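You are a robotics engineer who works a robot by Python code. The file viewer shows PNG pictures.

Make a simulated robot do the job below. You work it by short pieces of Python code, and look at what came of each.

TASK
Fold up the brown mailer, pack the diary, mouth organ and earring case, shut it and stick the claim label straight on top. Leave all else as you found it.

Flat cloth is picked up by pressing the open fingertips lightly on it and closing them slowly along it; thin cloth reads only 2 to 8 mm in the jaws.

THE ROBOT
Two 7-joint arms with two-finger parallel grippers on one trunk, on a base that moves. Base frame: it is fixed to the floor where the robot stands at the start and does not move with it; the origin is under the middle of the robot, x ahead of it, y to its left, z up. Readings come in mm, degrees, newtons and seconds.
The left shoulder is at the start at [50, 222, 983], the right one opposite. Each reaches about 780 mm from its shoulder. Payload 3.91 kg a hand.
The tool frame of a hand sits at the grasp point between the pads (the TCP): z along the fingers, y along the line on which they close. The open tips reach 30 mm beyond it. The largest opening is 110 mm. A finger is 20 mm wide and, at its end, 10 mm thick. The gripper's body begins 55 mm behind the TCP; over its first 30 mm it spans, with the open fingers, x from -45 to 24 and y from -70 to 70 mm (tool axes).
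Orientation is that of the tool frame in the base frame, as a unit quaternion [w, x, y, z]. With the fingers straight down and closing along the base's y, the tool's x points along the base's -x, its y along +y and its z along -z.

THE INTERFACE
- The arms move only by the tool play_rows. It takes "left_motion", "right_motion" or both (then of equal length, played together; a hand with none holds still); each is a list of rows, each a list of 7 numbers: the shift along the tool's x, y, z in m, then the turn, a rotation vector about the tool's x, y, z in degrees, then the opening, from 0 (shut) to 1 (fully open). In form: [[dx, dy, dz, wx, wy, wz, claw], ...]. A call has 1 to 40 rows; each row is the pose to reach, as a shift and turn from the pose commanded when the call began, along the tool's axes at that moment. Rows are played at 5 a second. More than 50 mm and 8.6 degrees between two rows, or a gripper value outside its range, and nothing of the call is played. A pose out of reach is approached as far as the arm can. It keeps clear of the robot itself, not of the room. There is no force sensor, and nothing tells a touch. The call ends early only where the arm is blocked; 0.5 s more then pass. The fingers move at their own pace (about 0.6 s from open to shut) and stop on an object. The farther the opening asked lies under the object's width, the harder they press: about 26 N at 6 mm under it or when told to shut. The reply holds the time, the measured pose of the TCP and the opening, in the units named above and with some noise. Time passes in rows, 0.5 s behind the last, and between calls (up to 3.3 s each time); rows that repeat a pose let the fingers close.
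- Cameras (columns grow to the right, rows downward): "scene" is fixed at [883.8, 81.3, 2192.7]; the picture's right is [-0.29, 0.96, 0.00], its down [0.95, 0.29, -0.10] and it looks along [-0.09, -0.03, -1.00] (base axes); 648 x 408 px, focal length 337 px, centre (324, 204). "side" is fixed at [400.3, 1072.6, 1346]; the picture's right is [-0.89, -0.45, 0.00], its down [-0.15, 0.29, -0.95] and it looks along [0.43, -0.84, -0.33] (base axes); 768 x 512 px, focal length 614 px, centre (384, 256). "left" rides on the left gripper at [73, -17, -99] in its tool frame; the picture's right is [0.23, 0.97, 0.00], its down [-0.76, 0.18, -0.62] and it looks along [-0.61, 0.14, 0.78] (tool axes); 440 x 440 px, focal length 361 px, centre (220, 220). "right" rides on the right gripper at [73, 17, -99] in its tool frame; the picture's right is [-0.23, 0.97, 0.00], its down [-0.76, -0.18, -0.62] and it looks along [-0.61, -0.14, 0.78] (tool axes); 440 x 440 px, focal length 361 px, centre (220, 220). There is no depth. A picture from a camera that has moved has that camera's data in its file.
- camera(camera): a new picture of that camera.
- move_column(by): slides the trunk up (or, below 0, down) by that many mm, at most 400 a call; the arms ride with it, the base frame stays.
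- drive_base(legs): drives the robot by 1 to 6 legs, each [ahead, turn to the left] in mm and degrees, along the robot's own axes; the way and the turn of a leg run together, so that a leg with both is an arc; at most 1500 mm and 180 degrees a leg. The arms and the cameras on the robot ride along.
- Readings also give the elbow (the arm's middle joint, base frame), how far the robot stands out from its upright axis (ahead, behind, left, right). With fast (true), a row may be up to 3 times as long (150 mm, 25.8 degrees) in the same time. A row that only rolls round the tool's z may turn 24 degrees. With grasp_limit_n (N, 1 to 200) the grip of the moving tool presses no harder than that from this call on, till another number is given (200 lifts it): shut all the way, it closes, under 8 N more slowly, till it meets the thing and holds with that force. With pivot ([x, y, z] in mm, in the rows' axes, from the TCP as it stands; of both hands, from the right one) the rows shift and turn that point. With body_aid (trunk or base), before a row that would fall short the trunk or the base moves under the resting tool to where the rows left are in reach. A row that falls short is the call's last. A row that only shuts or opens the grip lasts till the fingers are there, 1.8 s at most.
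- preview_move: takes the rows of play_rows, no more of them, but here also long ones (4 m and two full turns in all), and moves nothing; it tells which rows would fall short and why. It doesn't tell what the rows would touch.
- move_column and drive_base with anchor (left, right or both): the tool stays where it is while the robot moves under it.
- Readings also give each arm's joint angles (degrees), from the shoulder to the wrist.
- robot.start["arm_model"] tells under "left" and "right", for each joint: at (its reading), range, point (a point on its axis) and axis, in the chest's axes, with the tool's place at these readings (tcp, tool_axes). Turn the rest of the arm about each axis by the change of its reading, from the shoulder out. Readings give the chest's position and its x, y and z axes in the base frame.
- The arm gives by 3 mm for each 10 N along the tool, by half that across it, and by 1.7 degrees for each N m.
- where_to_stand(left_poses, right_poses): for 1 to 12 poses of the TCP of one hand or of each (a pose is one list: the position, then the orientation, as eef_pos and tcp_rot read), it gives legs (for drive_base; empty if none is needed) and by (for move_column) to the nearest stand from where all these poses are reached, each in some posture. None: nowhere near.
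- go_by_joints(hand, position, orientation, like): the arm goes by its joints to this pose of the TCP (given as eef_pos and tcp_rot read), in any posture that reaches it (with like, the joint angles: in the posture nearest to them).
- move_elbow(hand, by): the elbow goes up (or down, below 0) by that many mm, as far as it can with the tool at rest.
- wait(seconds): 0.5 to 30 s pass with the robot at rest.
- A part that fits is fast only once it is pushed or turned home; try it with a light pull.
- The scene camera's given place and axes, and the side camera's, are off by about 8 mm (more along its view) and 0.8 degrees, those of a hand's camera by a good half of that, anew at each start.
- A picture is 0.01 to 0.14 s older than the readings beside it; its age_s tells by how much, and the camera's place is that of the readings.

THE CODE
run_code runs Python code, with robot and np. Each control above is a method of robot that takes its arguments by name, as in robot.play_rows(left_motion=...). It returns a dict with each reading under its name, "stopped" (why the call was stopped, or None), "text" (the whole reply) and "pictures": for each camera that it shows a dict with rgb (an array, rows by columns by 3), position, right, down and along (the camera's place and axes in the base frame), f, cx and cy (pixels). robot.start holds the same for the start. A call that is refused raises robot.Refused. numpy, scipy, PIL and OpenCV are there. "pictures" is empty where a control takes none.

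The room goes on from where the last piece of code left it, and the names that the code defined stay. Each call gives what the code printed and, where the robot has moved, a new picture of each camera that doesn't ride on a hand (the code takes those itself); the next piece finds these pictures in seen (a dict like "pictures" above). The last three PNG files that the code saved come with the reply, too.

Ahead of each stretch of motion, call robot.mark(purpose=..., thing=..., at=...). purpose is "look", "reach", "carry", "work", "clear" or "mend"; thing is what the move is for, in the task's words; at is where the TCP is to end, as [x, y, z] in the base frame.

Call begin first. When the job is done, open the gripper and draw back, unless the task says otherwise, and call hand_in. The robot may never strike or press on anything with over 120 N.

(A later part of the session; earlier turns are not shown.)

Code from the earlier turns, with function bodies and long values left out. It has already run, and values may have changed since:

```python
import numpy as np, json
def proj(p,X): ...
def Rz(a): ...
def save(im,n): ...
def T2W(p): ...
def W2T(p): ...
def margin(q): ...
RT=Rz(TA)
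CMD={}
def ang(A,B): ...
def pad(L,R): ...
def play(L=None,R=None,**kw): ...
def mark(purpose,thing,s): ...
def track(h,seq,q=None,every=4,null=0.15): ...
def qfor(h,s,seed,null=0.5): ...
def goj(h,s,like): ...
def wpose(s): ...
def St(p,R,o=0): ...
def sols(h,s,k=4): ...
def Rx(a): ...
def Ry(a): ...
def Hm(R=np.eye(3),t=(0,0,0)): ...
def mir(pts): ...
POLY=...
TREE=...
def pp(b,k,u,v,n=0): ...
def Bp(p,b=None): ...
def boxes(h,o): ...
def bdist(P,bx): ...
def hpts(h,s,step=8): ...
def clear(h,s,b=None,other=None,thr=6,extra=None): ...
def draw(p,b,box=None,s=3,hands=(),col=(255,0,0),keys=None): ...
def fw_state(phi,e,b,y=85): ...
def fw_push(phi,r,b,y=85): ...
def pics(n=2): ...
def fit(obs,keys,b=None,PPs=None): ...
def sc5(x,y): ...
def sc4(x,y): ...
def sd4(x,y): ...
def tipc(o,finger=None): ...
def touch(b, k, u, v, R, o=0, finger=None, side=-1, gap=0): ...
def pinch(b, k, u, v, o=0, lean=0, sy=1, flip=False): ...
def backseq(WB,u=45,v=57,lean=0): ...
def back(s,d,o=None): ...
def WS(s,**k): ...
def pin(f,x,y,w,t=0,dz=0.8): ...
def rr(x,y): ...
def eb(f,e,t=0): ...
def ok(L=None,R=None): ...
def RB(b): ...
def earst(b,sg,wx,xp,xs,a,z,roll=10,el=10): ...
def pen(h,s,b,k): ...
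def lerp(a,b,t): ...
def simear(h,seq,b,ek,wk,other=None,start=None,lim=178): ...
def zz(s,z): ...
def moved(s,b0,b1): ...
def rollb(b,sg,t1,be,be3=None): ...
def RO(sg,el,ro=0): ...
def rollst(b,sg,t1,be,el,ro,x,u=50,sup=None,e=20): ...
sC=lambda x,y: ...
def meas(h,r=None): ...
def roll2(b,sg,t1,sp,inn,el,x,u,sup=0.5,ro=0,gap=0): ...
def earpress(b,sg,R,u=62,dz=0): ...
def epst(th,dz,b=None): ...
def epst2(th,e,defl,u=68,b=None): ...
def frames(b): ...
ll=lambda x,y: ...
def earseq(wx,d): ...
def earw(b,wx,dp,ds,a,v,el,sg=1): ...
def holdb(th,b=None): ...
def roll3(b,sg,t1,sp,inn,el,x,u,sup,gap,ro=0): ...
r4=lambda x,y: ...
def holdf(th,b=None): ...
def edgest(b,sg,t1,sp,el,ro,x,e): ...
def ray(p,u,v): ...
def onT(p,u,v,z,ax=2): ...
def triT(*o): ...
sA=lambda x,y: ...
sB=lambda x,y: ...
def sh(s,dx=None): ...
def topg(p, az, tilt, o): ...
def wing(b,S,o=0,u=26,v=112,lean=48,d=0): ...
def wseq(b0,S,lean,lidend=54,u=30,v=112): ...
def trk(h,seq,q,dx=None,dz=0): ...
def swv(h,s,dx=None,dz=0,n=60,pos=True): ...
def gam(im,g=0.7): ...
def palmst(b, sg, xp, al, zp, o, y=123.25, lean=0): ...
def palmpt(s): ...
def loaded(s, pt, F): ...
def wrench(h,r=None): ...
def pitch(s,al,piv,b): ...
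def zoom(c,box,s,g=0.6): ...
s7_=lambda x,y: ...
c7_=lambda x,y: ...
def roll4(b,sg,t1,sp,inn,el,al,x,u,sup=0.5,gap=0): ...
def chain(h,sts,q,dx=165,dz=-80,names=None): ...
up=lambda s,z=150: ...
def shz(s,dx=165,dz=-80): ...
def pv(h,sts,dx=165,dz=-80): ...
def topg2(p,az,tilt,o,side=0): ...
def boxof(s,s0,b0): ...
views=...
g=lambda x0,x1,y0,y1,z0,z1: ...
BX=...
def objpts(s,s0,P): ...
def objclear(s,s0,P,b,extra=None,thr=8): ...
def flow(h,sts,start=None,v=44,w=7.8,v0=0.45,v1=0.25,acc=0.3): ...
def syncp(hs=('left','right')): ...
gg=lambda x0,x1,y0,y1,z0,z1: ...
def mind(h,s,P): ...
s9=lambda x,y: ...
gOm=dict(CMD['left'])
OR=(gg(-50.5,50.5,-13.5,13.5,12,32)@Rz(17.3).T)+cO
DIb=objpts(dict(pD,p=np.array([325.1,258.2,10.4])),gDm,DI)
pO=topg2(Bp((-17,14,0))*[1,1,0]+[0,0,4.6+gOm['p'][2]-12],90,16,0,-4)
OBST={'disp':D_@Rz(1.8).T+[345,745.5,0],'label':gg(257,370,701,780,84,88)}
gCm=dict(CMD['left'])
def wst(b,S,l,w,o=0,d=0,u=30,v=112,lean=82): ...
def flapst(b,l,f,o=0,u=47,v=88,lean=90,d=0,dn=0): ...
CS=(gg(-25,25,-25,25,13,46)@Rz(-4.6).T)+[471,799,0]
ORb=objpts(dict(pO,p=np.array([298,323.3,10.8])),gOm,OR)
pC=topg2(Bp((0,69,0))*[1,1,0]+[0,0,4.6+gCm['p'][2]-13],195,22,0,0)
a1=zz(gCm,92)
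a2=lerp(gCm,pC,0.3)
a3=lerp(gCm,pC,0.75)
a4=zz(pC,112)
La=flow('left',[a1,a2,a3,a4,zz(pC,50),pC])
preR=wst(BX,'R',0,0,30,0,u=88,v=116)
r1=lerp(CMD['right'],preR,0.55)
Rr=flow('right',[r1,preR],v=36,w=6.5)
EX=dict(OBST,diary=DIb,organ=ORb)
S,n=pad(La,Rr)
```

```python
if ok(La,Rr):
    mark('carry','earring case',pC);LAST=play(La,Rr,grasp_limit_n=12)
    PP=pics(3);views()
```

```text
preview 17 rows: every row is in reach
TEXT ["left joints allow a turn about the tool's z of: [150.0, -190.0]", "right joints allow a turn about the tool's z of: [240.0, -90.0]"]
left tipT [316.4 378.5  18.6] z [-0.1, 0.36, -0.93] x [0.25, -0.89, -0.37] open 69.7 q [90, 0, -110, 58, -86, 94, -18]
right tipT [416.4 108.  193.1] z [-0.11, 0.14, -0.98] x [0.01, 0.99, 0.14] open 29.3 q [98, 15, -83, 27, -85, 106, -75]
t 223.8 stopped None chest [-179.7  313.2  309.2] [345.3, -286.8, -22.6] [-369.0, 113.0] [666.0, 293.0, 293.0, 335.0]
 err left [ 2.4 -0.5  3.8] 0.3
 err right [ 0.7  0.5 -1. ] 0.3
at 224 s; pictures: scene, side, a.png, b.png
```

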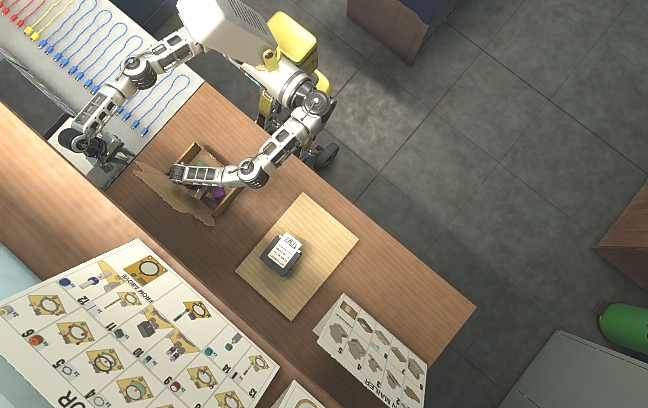

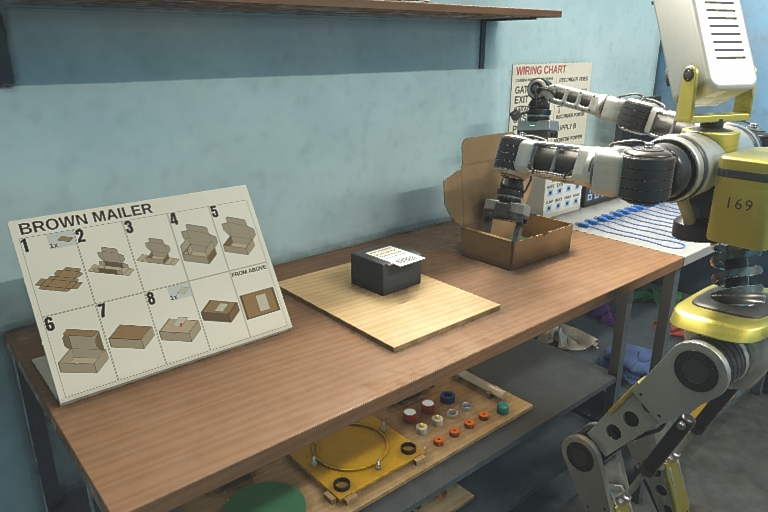

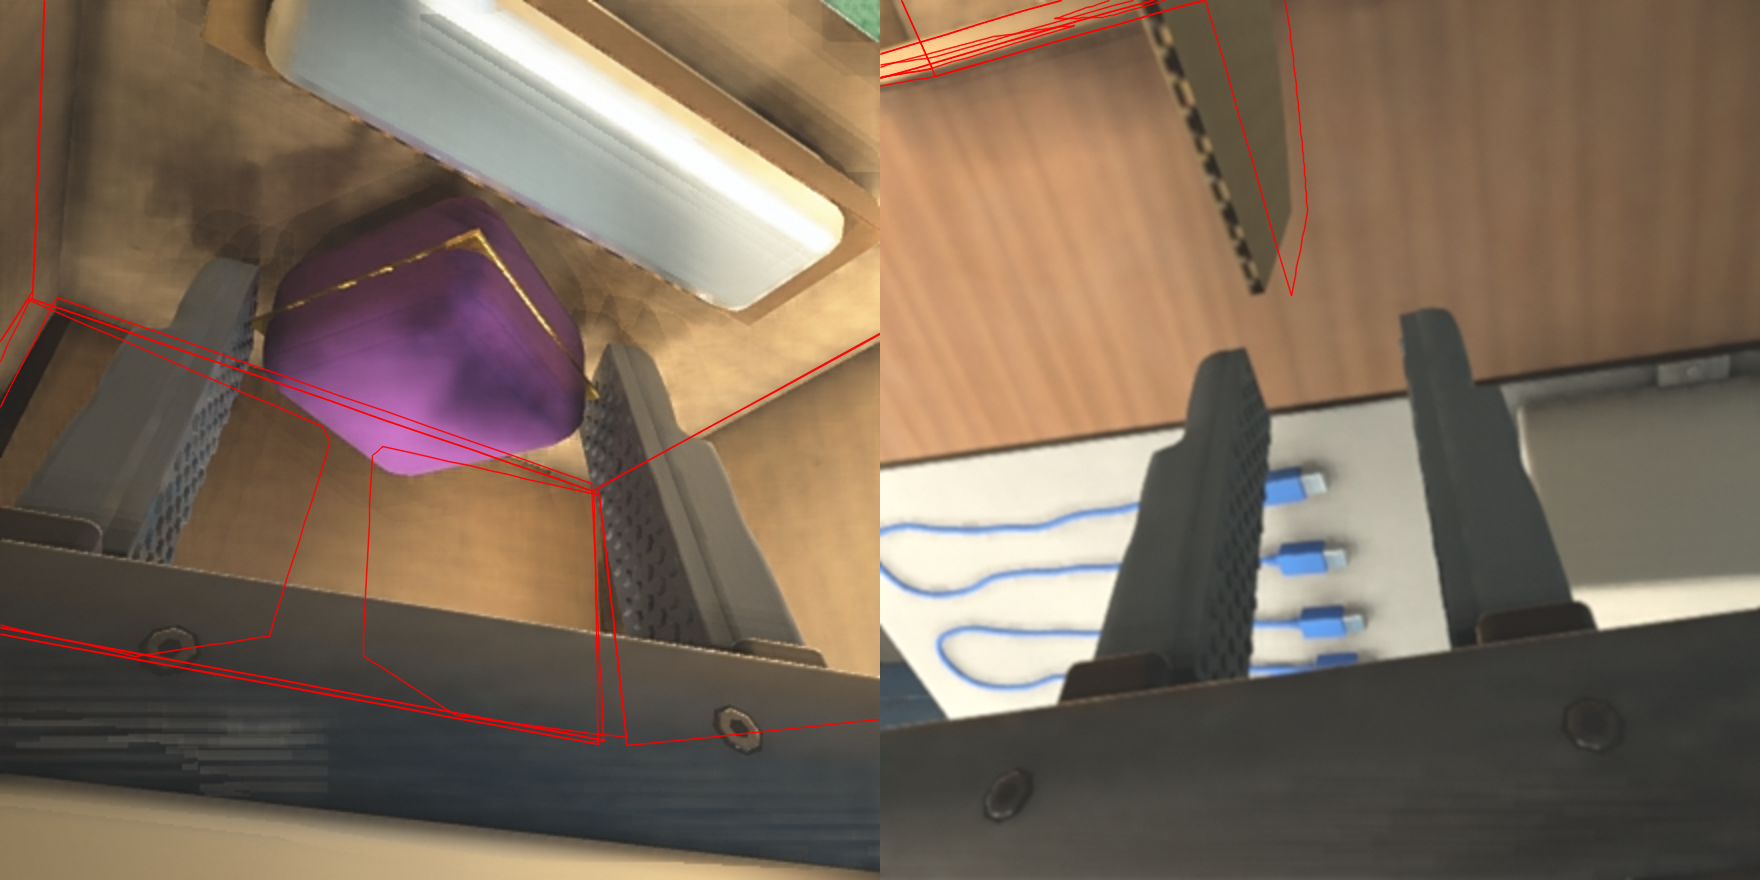

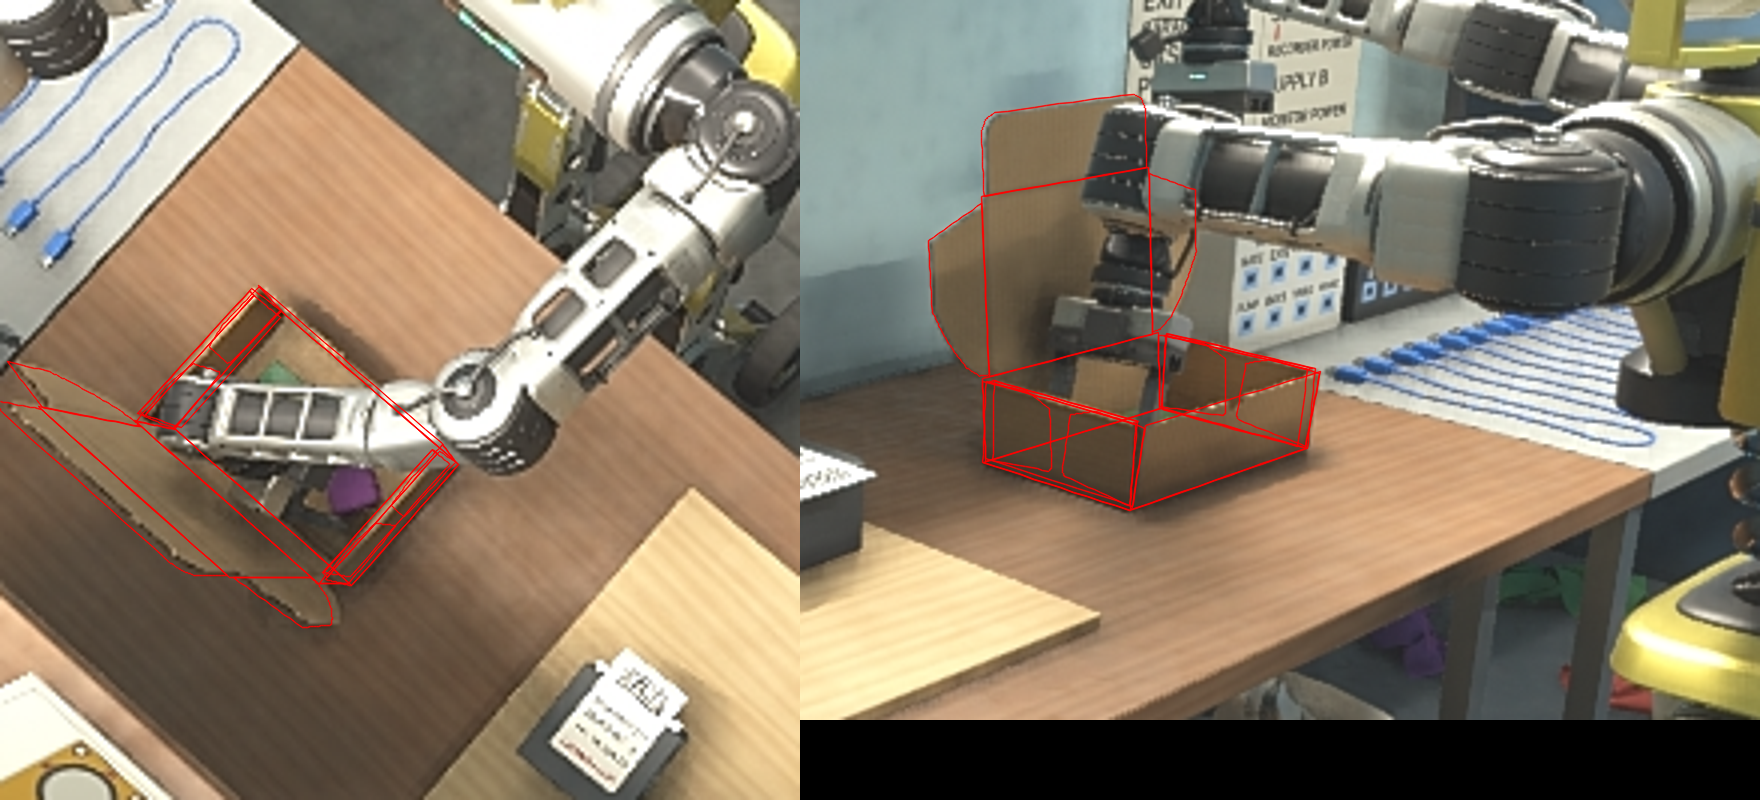

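```python
o1=dict(CMD['left'],o=84);o1['p']=o1['p']+[0,0,2]
preL=wst(BX,'L',0,0,32,0,u=46,v=151,lean=80);preL['R']=Ry(-5)@preL['R']
u1=zz(o1,100);u1['p'][:2]+=[-2,-4]
u2=lerp(u1,preL,0.6);u2['p']=np.array([352,440,205.]);u2['o']=45
u3=lerp(u1,preL,0.9);u3['p']=np.array([388,464,233.]);u3['o']=32
La=flow('left',[u1,u2,u3,preL],start=o1)
Lfull=[o1]+La+flow('left',[wst(BX,'L',0,0,30)],start=preL)
print(len(La),[(i,x) for i,x in enumerate([clear('left',a,BX,CMD['right'],thr=10) for a in Lfull]) if x])
if ok(Lfull):
    mark('clear','earring case',o1);LAST=play([o1],grasp_limit_n=200)
    mark('reach','wings of the mailer lid',preL);LAST=play(La)
    PP=pics(3);views(sd=(400,70,720,310))
```

```text
10 [(0, 'tip+/base:9 tip-/base:9'), (13, 'cam/flap:10')]
preview 14 rows: every row is in reach
TEXT ["left joints allow a turn about the tool's z of: [150.0, -190.0]"]
left tipT [316.1 379.2  20.9] z [-0.1, 0.36, -0.93] x [0.25, -0.89, -0.37] open 83.7 q [90, 0, -110, 59, -86, 94, -17]
right tipT [416.1 108.1 193.5] z [-0.11, 0.14, -0.98] x [0.01, 0.99, 0.14] open 29.3 q [98, 15, -83, 28, -85, 106, -75]
t 224.3 stopped None chest [-179.9  313.1  309.2] [345.3, -286.8, -22.6] [-369.0, 113.0] [666.0, 293.0, 293.0, 337.0]
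 err left [2.1 0.2 4.1] 0.3
TEXT ["left joints allow a turn about the tool's z of: [100.0, -240.0]"]
left tipT [420.9 472.2 231. ] z [-0.02, -0.18, -0.98] x [0.01, -0.98, 0.18] open 31.2 q [104, 15, -90, 35, -75, 100, -67]
right tipT [416.  107.9 193.4] z [-0.11, 0.14, -0.98] x [0.01, 0.99, 0.14] open 29.3 q [98, 15, -83, 28, -85, 106, -75]
t 226.9 stopped None chest [-179.9  313.1  309.2] [345.3, -286.8, -22.6] [-369.0, 113.0] [666.0, 293.0, 335.0, 337.0]
 err left [1.6 1.7 2.1] 0.6
at 227 s; pictures: scene, side, a.png, b.png
```

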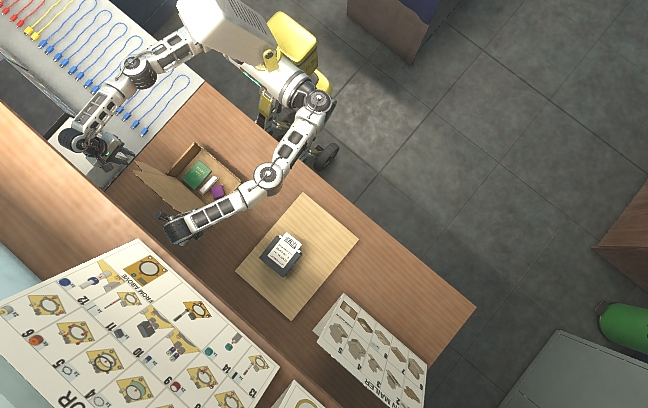

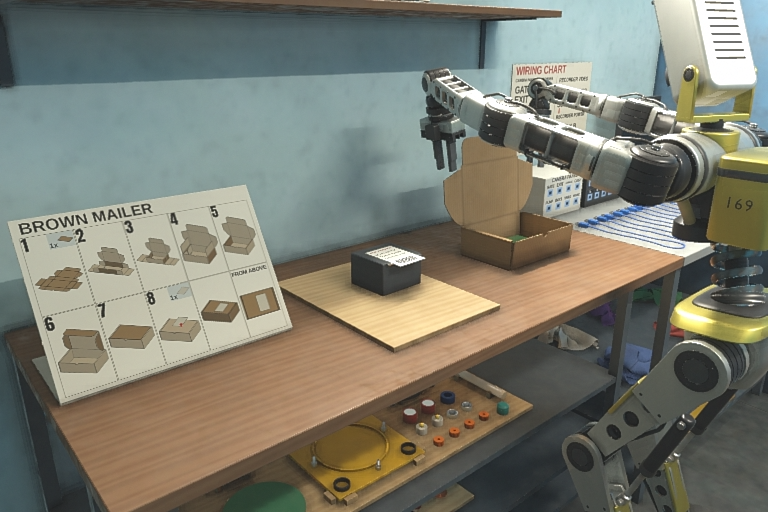

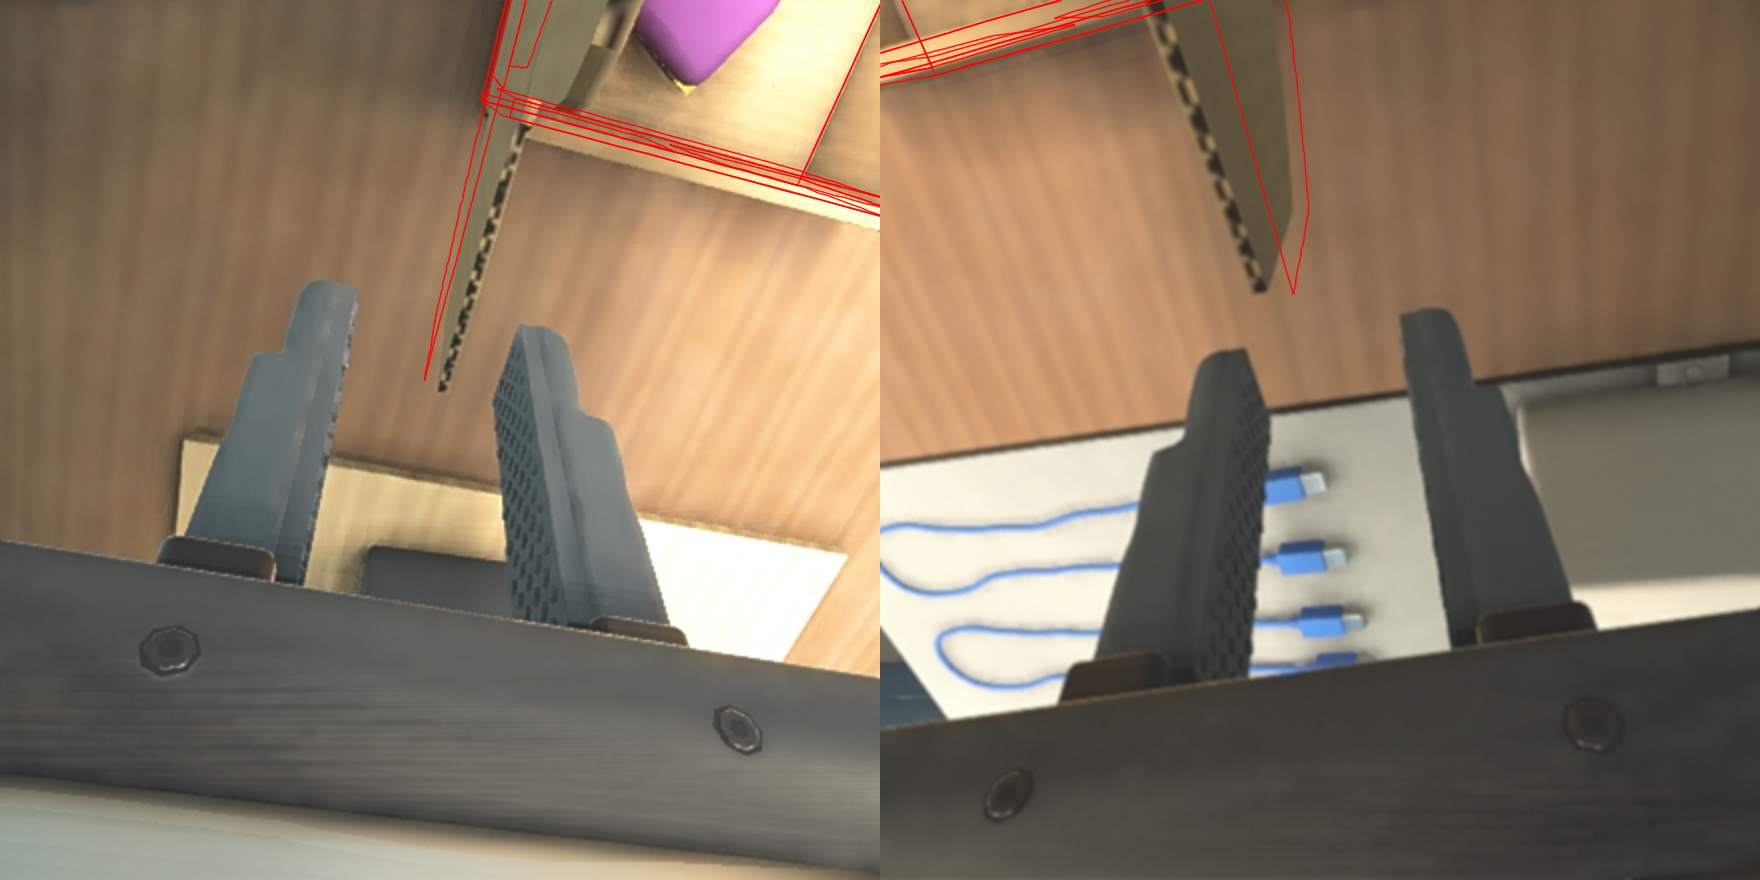

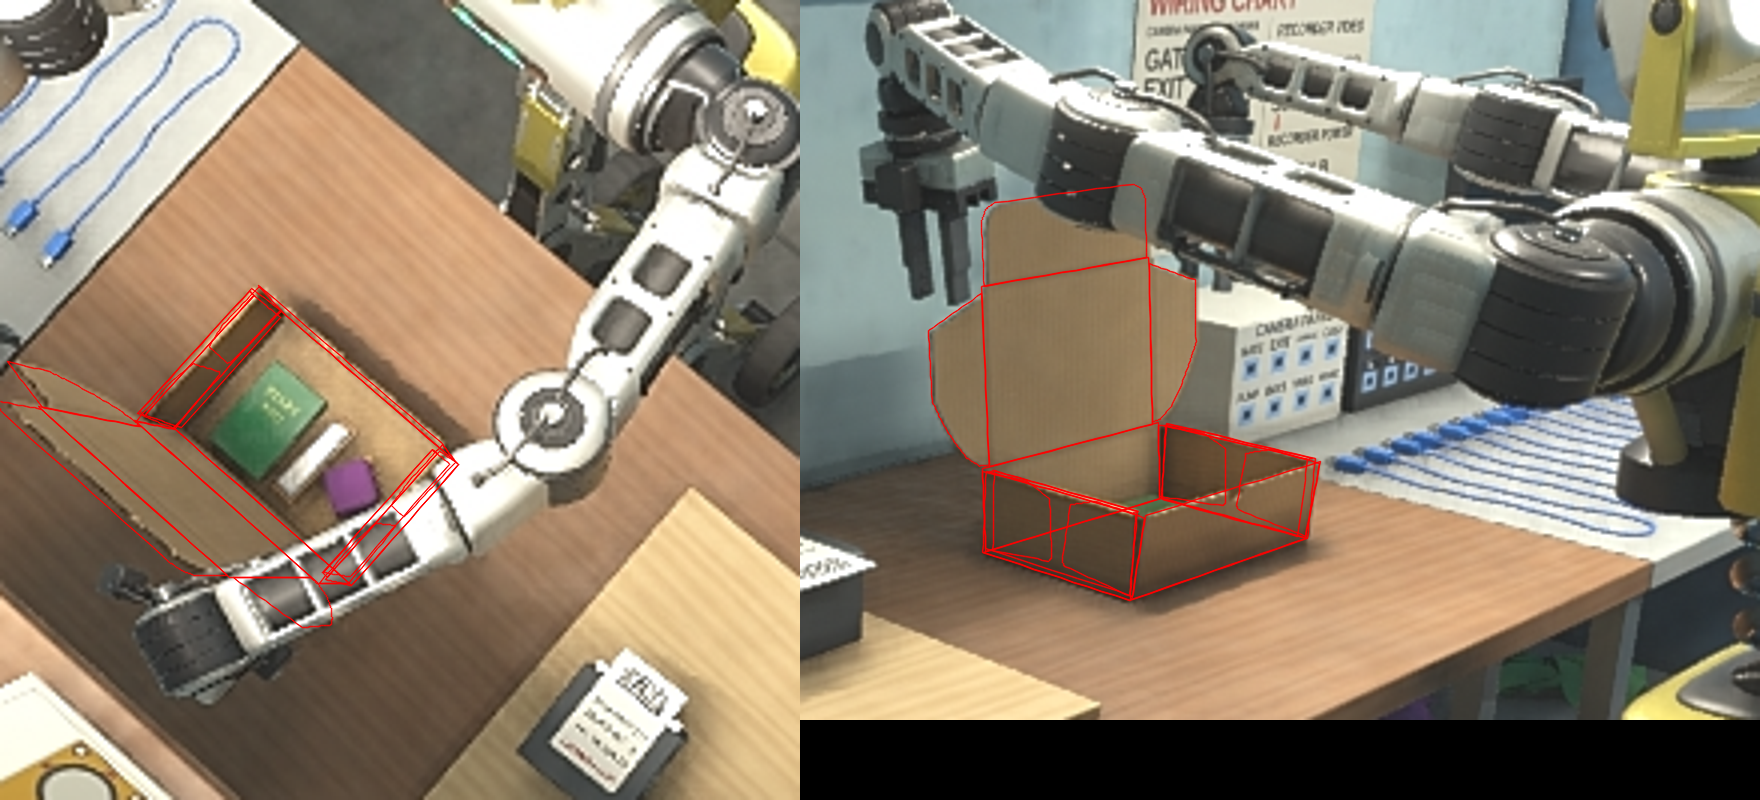

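```python
syncp()
PP=pics(5)
save(np.hstack([draw(PP['side'],None,(430,125,590,275),6),draw(PP['scene'],None,(125,135,255,235),6)[:900] if False else np.pad(draw(PP['scene'],None,(125,135,255,235),6),((0,300),(0,0),(0,0)))]),'a.png')
for k,u,v in[('wL',67,-130),('wL',0,-153)]: print(proj(PP['left'],T2W(pp(BX,k,u,v)))*2)
for k,u,v in[('wR',67,130),('wR',67,70)]: print(proj(PP['right'],T2W(pp(BX,k,u,v)))*2+[880,0])
```

```text
[424.3 380.4]
[502.4  87.7]
[1293.1  294.6]
[1308.8  211.2]
at 227 s; pictures: a.png
```

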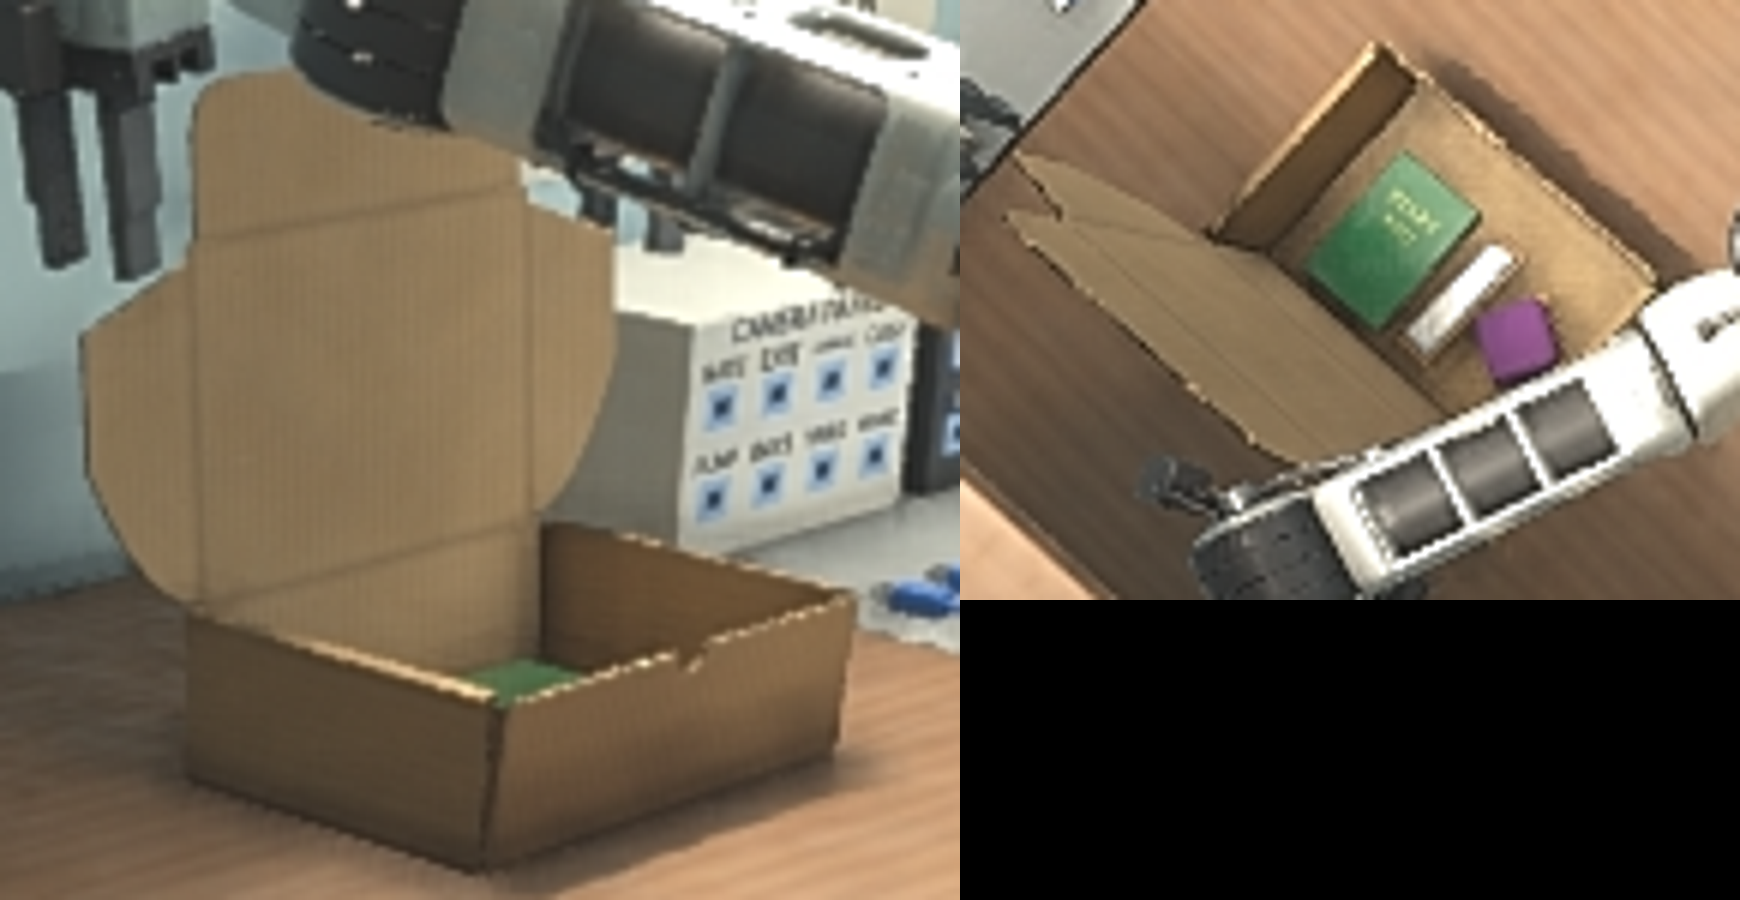

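```python
s6_=lambda x,y:(430+x/6,125+y/6);c6_=lambda x,y:(125+(x-960)/6,135+y/6)
obs=[('side','outL',0,-82.5,*s6_(188,778)),('side','outL',0,82.5,*s6_(483,872)),('side','outL',75,-82.5,*s6_(188,615)),('side','outL',75,82.5,*s6_(492,708)),
('side','front',75,-123.5,*s6_(502,708)),('side','front',75,123.5,*s6_(857,600)),('side','front',0,123.5,*s6_(833,752)),
('side','wL',67,-130,*s6_(80,335)),('side','wL',0,-153,*s6_(188,262)),('side','lid',159,114.5,*s6_(190,240)),('side','lid',159,-114.5,*s6_(523,185)),('side','wR',0,153,*s6_(527,203)),('side','wR',67,130,*s6_(613,232)),
('side','lid',0,114.5,*s6_(200,605)),('side','lid',0,-114.5,*s6_(535,512)),
('left','wL',67,-130,443/2,391/2),('left','wL',0,-153,524/2,128/2),('right','wR',67,130,*rr(1259,292)),('right','wR',67,70,*rr(1290,212)),
('scene','front',75,123.5,*c6_(1382,42)),('scene','outR',75,82.5,*c6_(1212,232)),('scene','wR',67,130,*c6_(1010,152))]
b5=fit(obs,['x','y','yaw','front','back','lid','wL','wR'],BX)
views(b5,sd=(400,70,720,310))
```

```text
{'x': 310.7, 'y': 313.5, 'yaw': -0.3, 'front': 85.8, 'back': 84.5, 'lid': -0.3, 'wL': 0.0, 'wR': 0.2} res [-0.2 -0.2 -0.4  0.4  0.9 -0.   0.  -1.2  0.3 -0.9  0.1 -0.9 -0.3 -0.2  0.1 -0.3  0.1 -0.5 -0.3  0.9  0.5  0.3 -0.2 -0.6  0.4 -0.   0.2  0.3 -0.8  1.5 -0.4
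  1.3  1.4 -4.3 -0.  -2.3 -0.9 -2.7  0.2 -0.2 -1.1 -0.4  0.1 -0.6]
at 227 s; pictures: a.png, b.png
```

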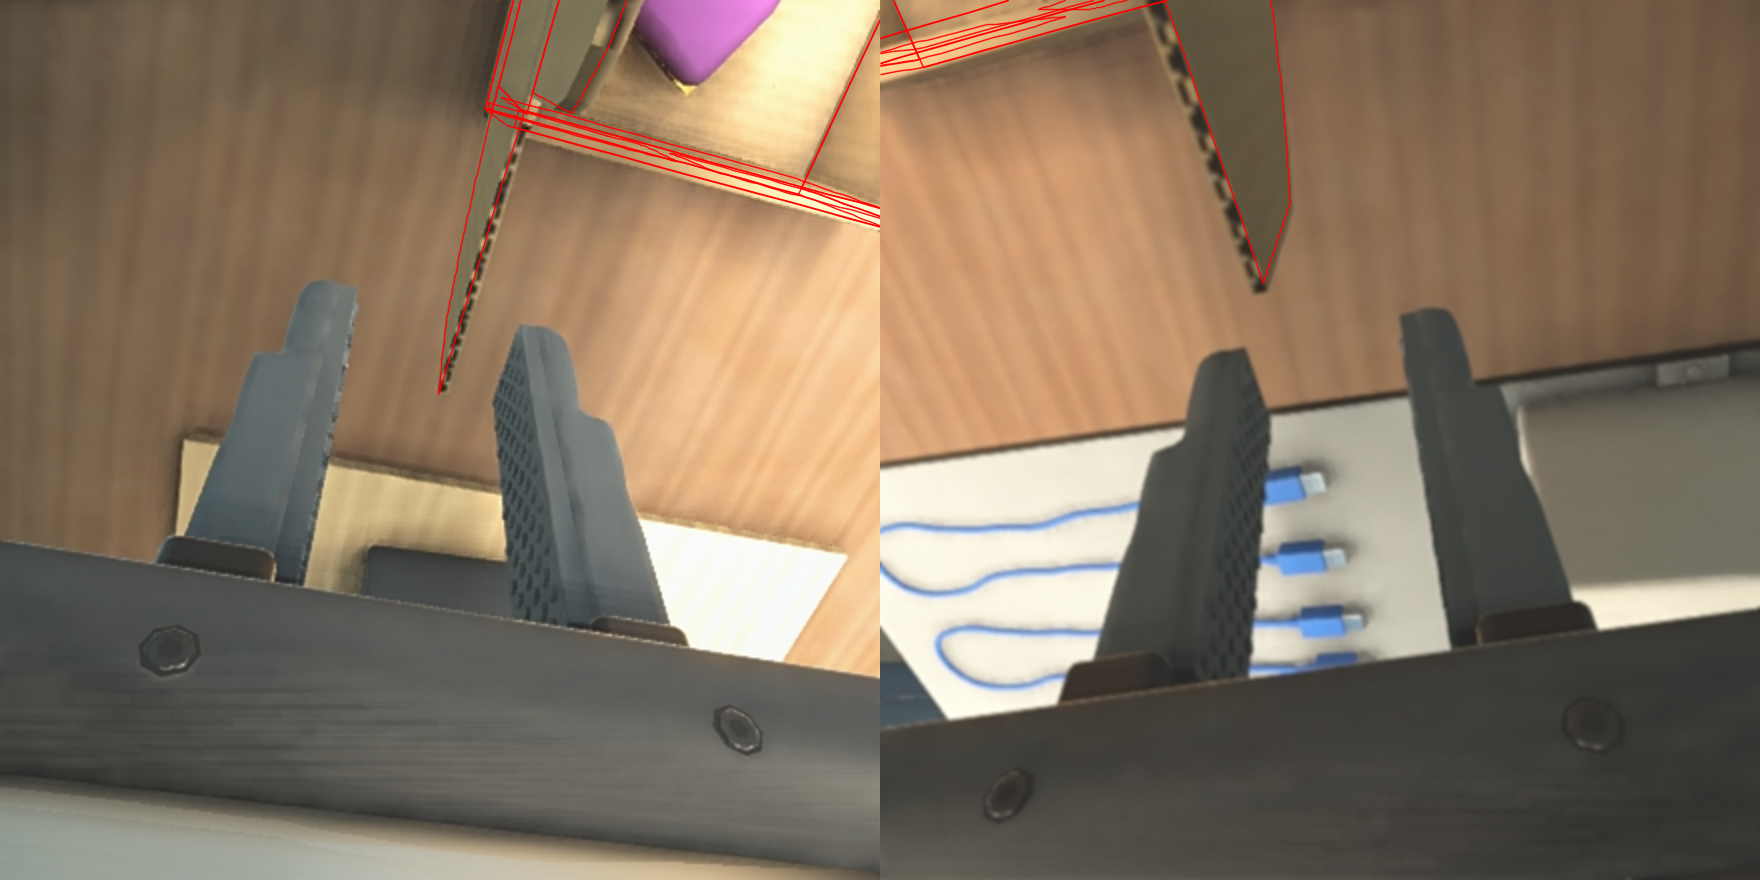

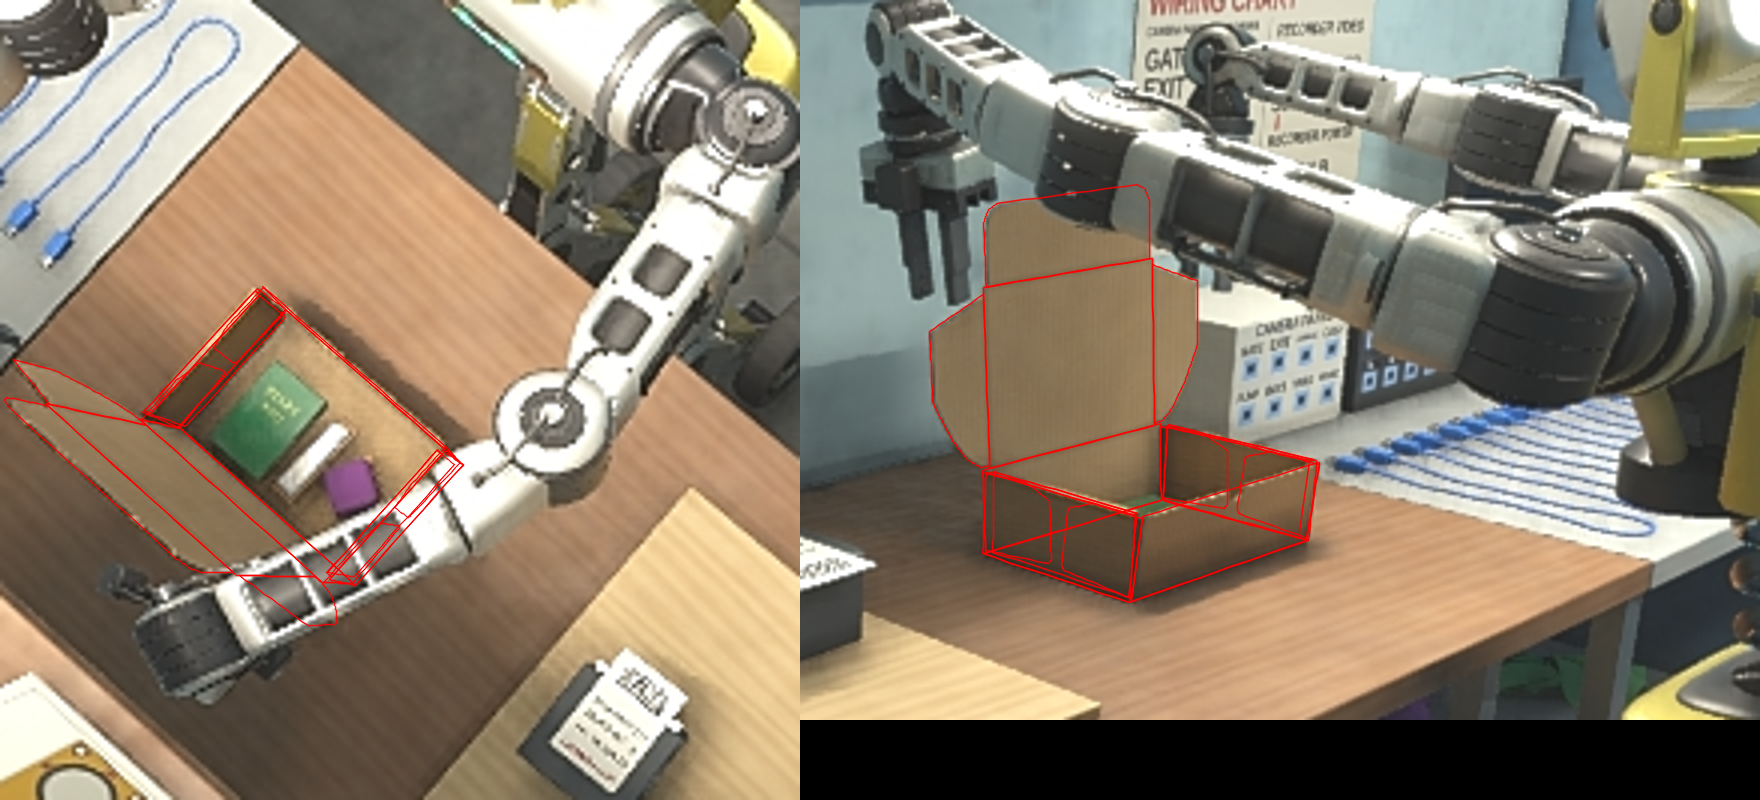

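```python
BX=dict(b5,y=312.5,lid=0.)
TREE['wL']=('lid',(0,115.2),90);TREE['wR']=('lid',(0,-115.2),-90)
gL=wst(BX,'L',0,0,26);gR=wst(BX,'R',0,0,26)
La=flow('left',[gL],v=22);Rr=flow('right',[gR],v=24)
S,n=pad(La,Rr)
print([(clear('left',a,BX,b,thr=6),clear('right',b,BX,thr=6)) for a,b in zip(S['left'],S['right'])])
if ok(La,Rr):
    mark('reach','wings of the mailer lid',gL);LAST=play(La,Rr)
    LAST=play([dict(gL,o=0)],[dict(gR,o=0)],grasp_limit_n=200)
    PP=pics(2);views(sd=(400,70,720,310))
```

```text
[('', ''), ('', ''), ('', ''), ('', ''), ('', '')]
preview 5 rows: every row is in reach
TEXT ["left joints allow a turn about the tool's z of: [100.0, -240.0]", "right joints allow a turn about the tool's z of: [230.0, -100.0]"]
left tipT [412.1 456.9 189.8] z [-0.09, -0.14, -0.99] x [0.01, -0.99, 0.14] open 26.5 q [100, 12, -92, 34, -75, 100, -66]
right tipT [410.4 167.5 191.9] z [-0.1, 0.14, -0.99] x [0.02, 0.99, 0.14] open 26.5 q [98, 12, -82, 35, -84, 103, -64]
t 228.5 stopped None chest [-179.8  313.3  309.2] [345.3, -286.8, -22.6] [-369.0, 113.0] [659.0, 293.0, 324.0, 329.0]
 err left [ 0.8 -0.3 -0.4] 0.4
 err right [0.7 0.7 1.7] 0.2
TEXT ["left joints allow a turn about the tool's z of: [100.0, -240.0]", "right joints allow a turn about the tool's z of: [230.0, -100.0]"]
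left tipT [410.5 456.8 191. ] z [-0.1, -0.14, -0.98] x [0.01, -0.99, 0.14] open 2.5 q [100, 12, -92, 34, -75, 101, -66]
right tipT [410.  167.3 192. ] z [-0.1, 0.14, -0.98] x [0.02, 0.99, 0.14] open 2.5 q [98, 12, -82, 35, -84, 103, -65]
t 229.0 stopped None chest [-179.9  313.2  309.2] [345.3, -286.7, -22.6] [-369.0, 113.0] [659.0, 293.0, 323.0, 329.0]
 err left [-0.9 -0.4  0.7] 0.3
 err right [0.3 0.6 1.7] 0.4
at 229 s; pictures: scene, side, a.png, b.png
```

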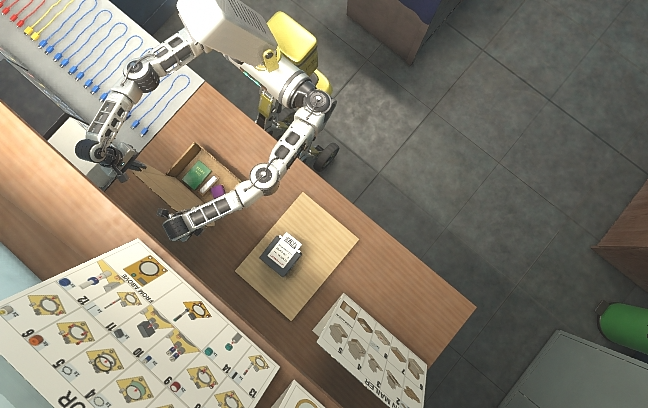

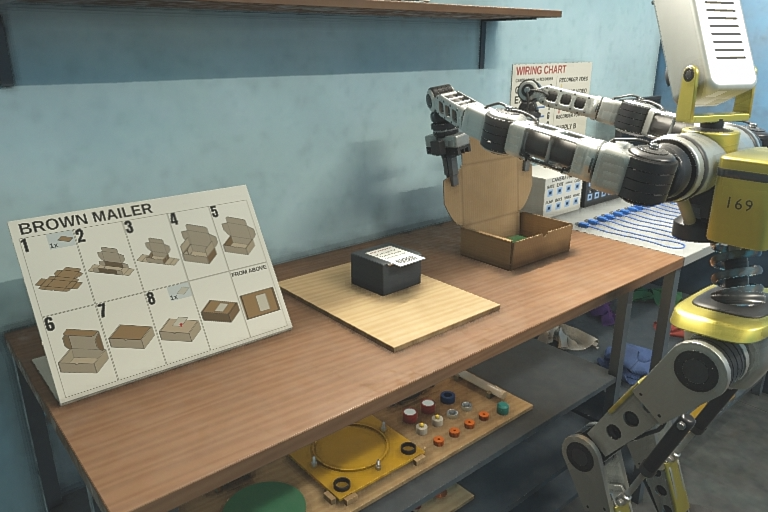

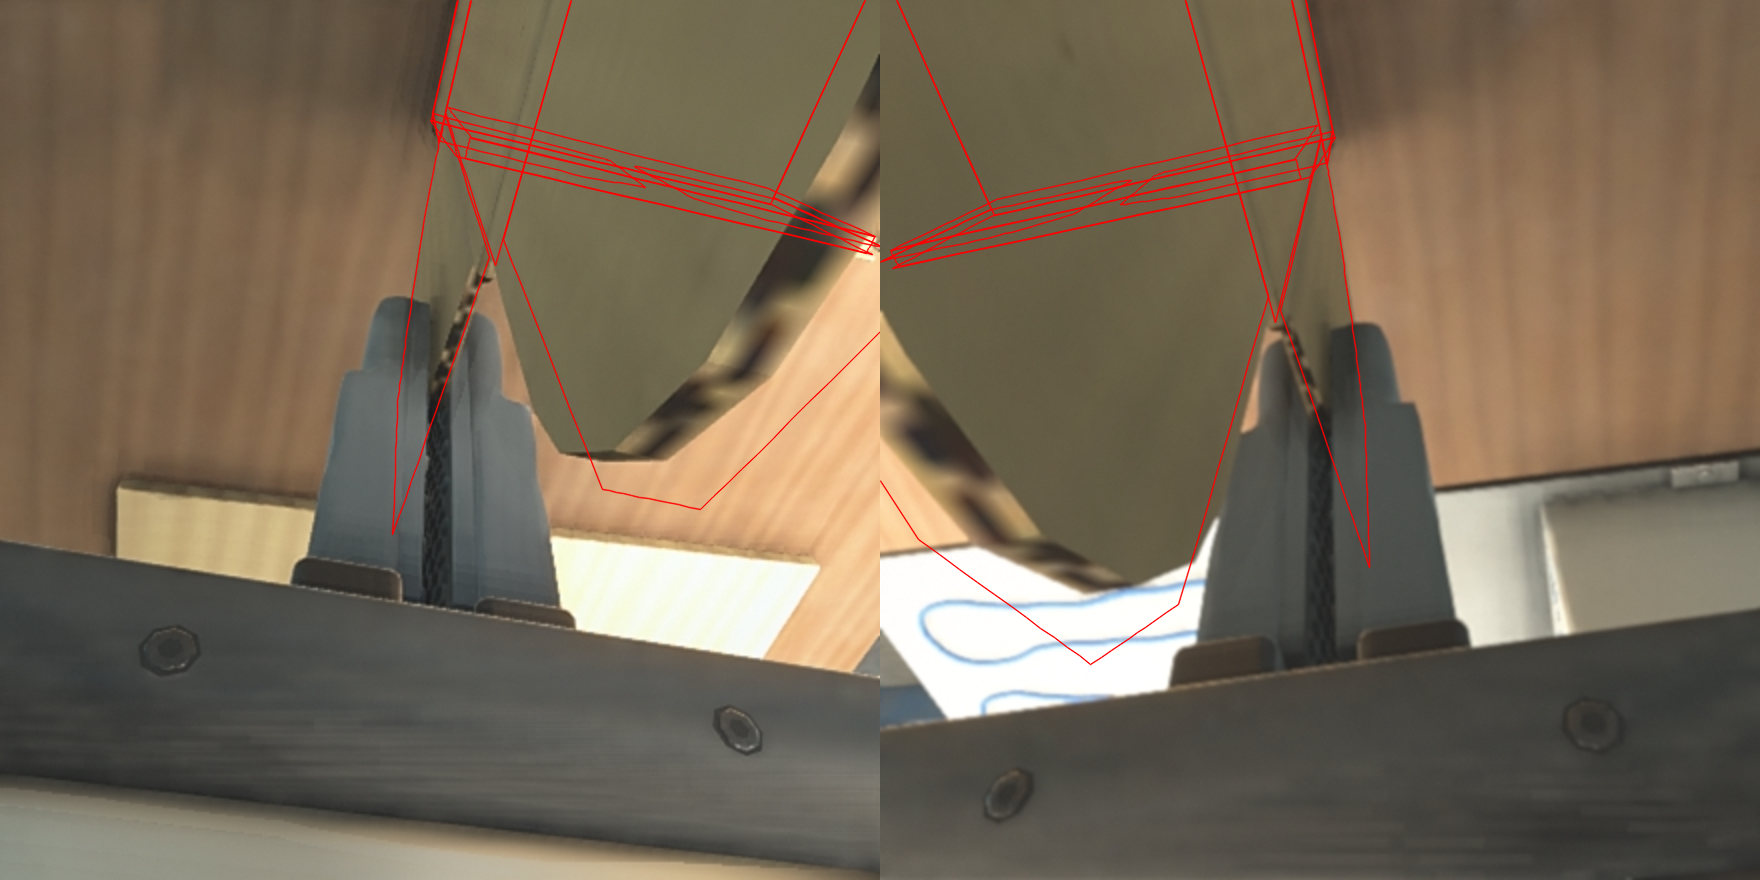

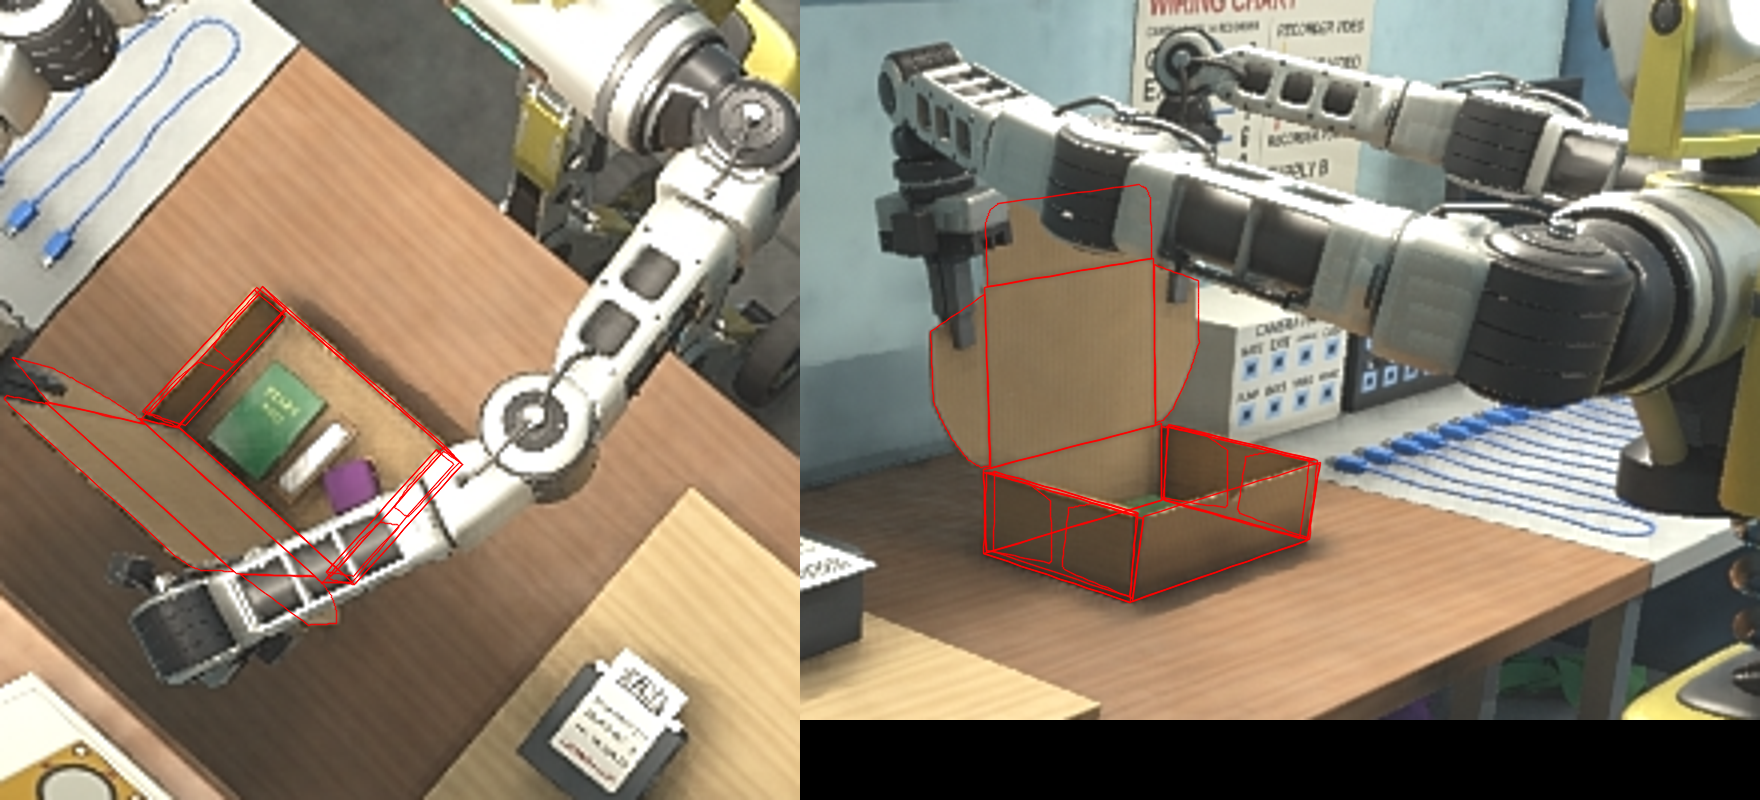

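```python
def onP(p,u,v,b,k,n=0):
    o,d=ray(p,u,v);Mi=np.linalg.inv(frames(b)[k]);o=Mi[:3,:3]@W2T(o)+Mi[:3,3];d=Mi[:3,:3]@RT.T@d;return (o+d*(n-o[2])/d[2])[:2].round(1)
print('L flap',[onP(PP['left'],x/2,y/2,BX,'flap',-1.2) for x,y in[(495,272),(560,453),(615,452),(708,362),(880,55)]])
print('R flap',[onP(PP['right'],*rr(x,y),BX,'flap',-1.2) for x,y in[(1272,325),(1195,560),(1135,583),(1040,535),(880,312)]])
print('L wing',[onP(PP['left'],x/2,y/2,BX,'wL',-1.2) for x,y in[(474,278),(430,388)]],'R wing',[onP(PP['right'],*rr(x,y),BX,'wR',-1.2) for x,y in[(1292,325),(1322,405)]])
def lw(t):  # t 0..1 wings, 1..2 lid
    w=95*min(1,t);l=5*min(1,t)**2 if t<=1 else 5+(t-1)*44;return l,w
ks=[(0.1,3),(0.2,9),(0.5,16.5),(0.8,24),(1.2,31.5),(1.6,39),(2,46.5),(2.4,54),(2.8,61.5),(3.2,69),(3.6,76.5),(4.2,84),(6,90.5),(10.5,94.5),(17,95),(24,95),(31,95),(38,95),(44,95),(48,95),(49.5,95)]
La=[wst(BX,'L',l,w) for l,w in ks];Rr=[wst(BX,'R',l,w) for l,w in ks]
print([(k,x) for k,x in zip(ks,[' '.join(t for t in clear('left',dict(a,o=2.5),dict(BX,lid=l,wL=w,wR=w),b,thr=7).split() if '/wL' not in t) for a,b,(l,w) in zip(La,Rr,ks)]) if x])
if ok(La,Rr):
    mark('work','wings and lid of the mailer',La[-1]);LAST=play(La,Rr)
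    BL=dict(BX,lid=49.5,wL=95,wR=95)
    print(wrench('left'),wrench('right'))
    PP=pics(3);views(BL,sd=(400,70,720,310))
```

```text
L flap [array([  7.4, 113.2]), array([ 49.3, 112.3]), array([ 57.2, 107.2]), array([62.2, 99.3]), array([63.9, 87.1])]
R flap [array([   8.8, -111.6]), array([  53.1, -109.3]), array([  60.6, -104.3]), array([ 65.5, -97.3]), array([ 67.2, -87.2])]
L wing [array([   3.5, -152.2]), array([  28.7, -137.1])] R wing [array([  1.9, 154.3]), array([ 19.1, 145.9])]
[]
preview 21 rows: every row is in reach
TEXT ["left joints allow a turn about the tool's z of: [310.0, -100.0]", "right joints allow a turn about the tool's z of: [100.0, -310.0]"]
left tipT [301.5 422.8 138.3] z [0.79, 0.01, -0.61] x [0.61, 0.09, 0.79] open 2.4 q [108, 35, -116, 130, -142, 79, 113]
right tipT [301.4 199.4 141.1] z [0.79, -0.02, -0.62] x [0.61, -0.09, 0.79] open 2.4 q [93, 39, -100, 130, -146, 87, 102]
t 233.6 stopped None chest [-179.9  313.1  309.2] [345.3, -286.8, -22.6] [-369.0, 113.0] [487.0, 293.0, 446.0, 458.0]
 err left [ 0.4 -2.4 -0.2] 0.3
 err right [ 1.5 -0.6  2.6] 0.3
(array([-1., 16.,  1.]), array([ 0.1,  0.1, -0.1])) (array([-11.,   4., -17.]), array([ 0.1,  0. , -0.1]))
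at 234 s; pictures: scene, side, a.png, b.png
```

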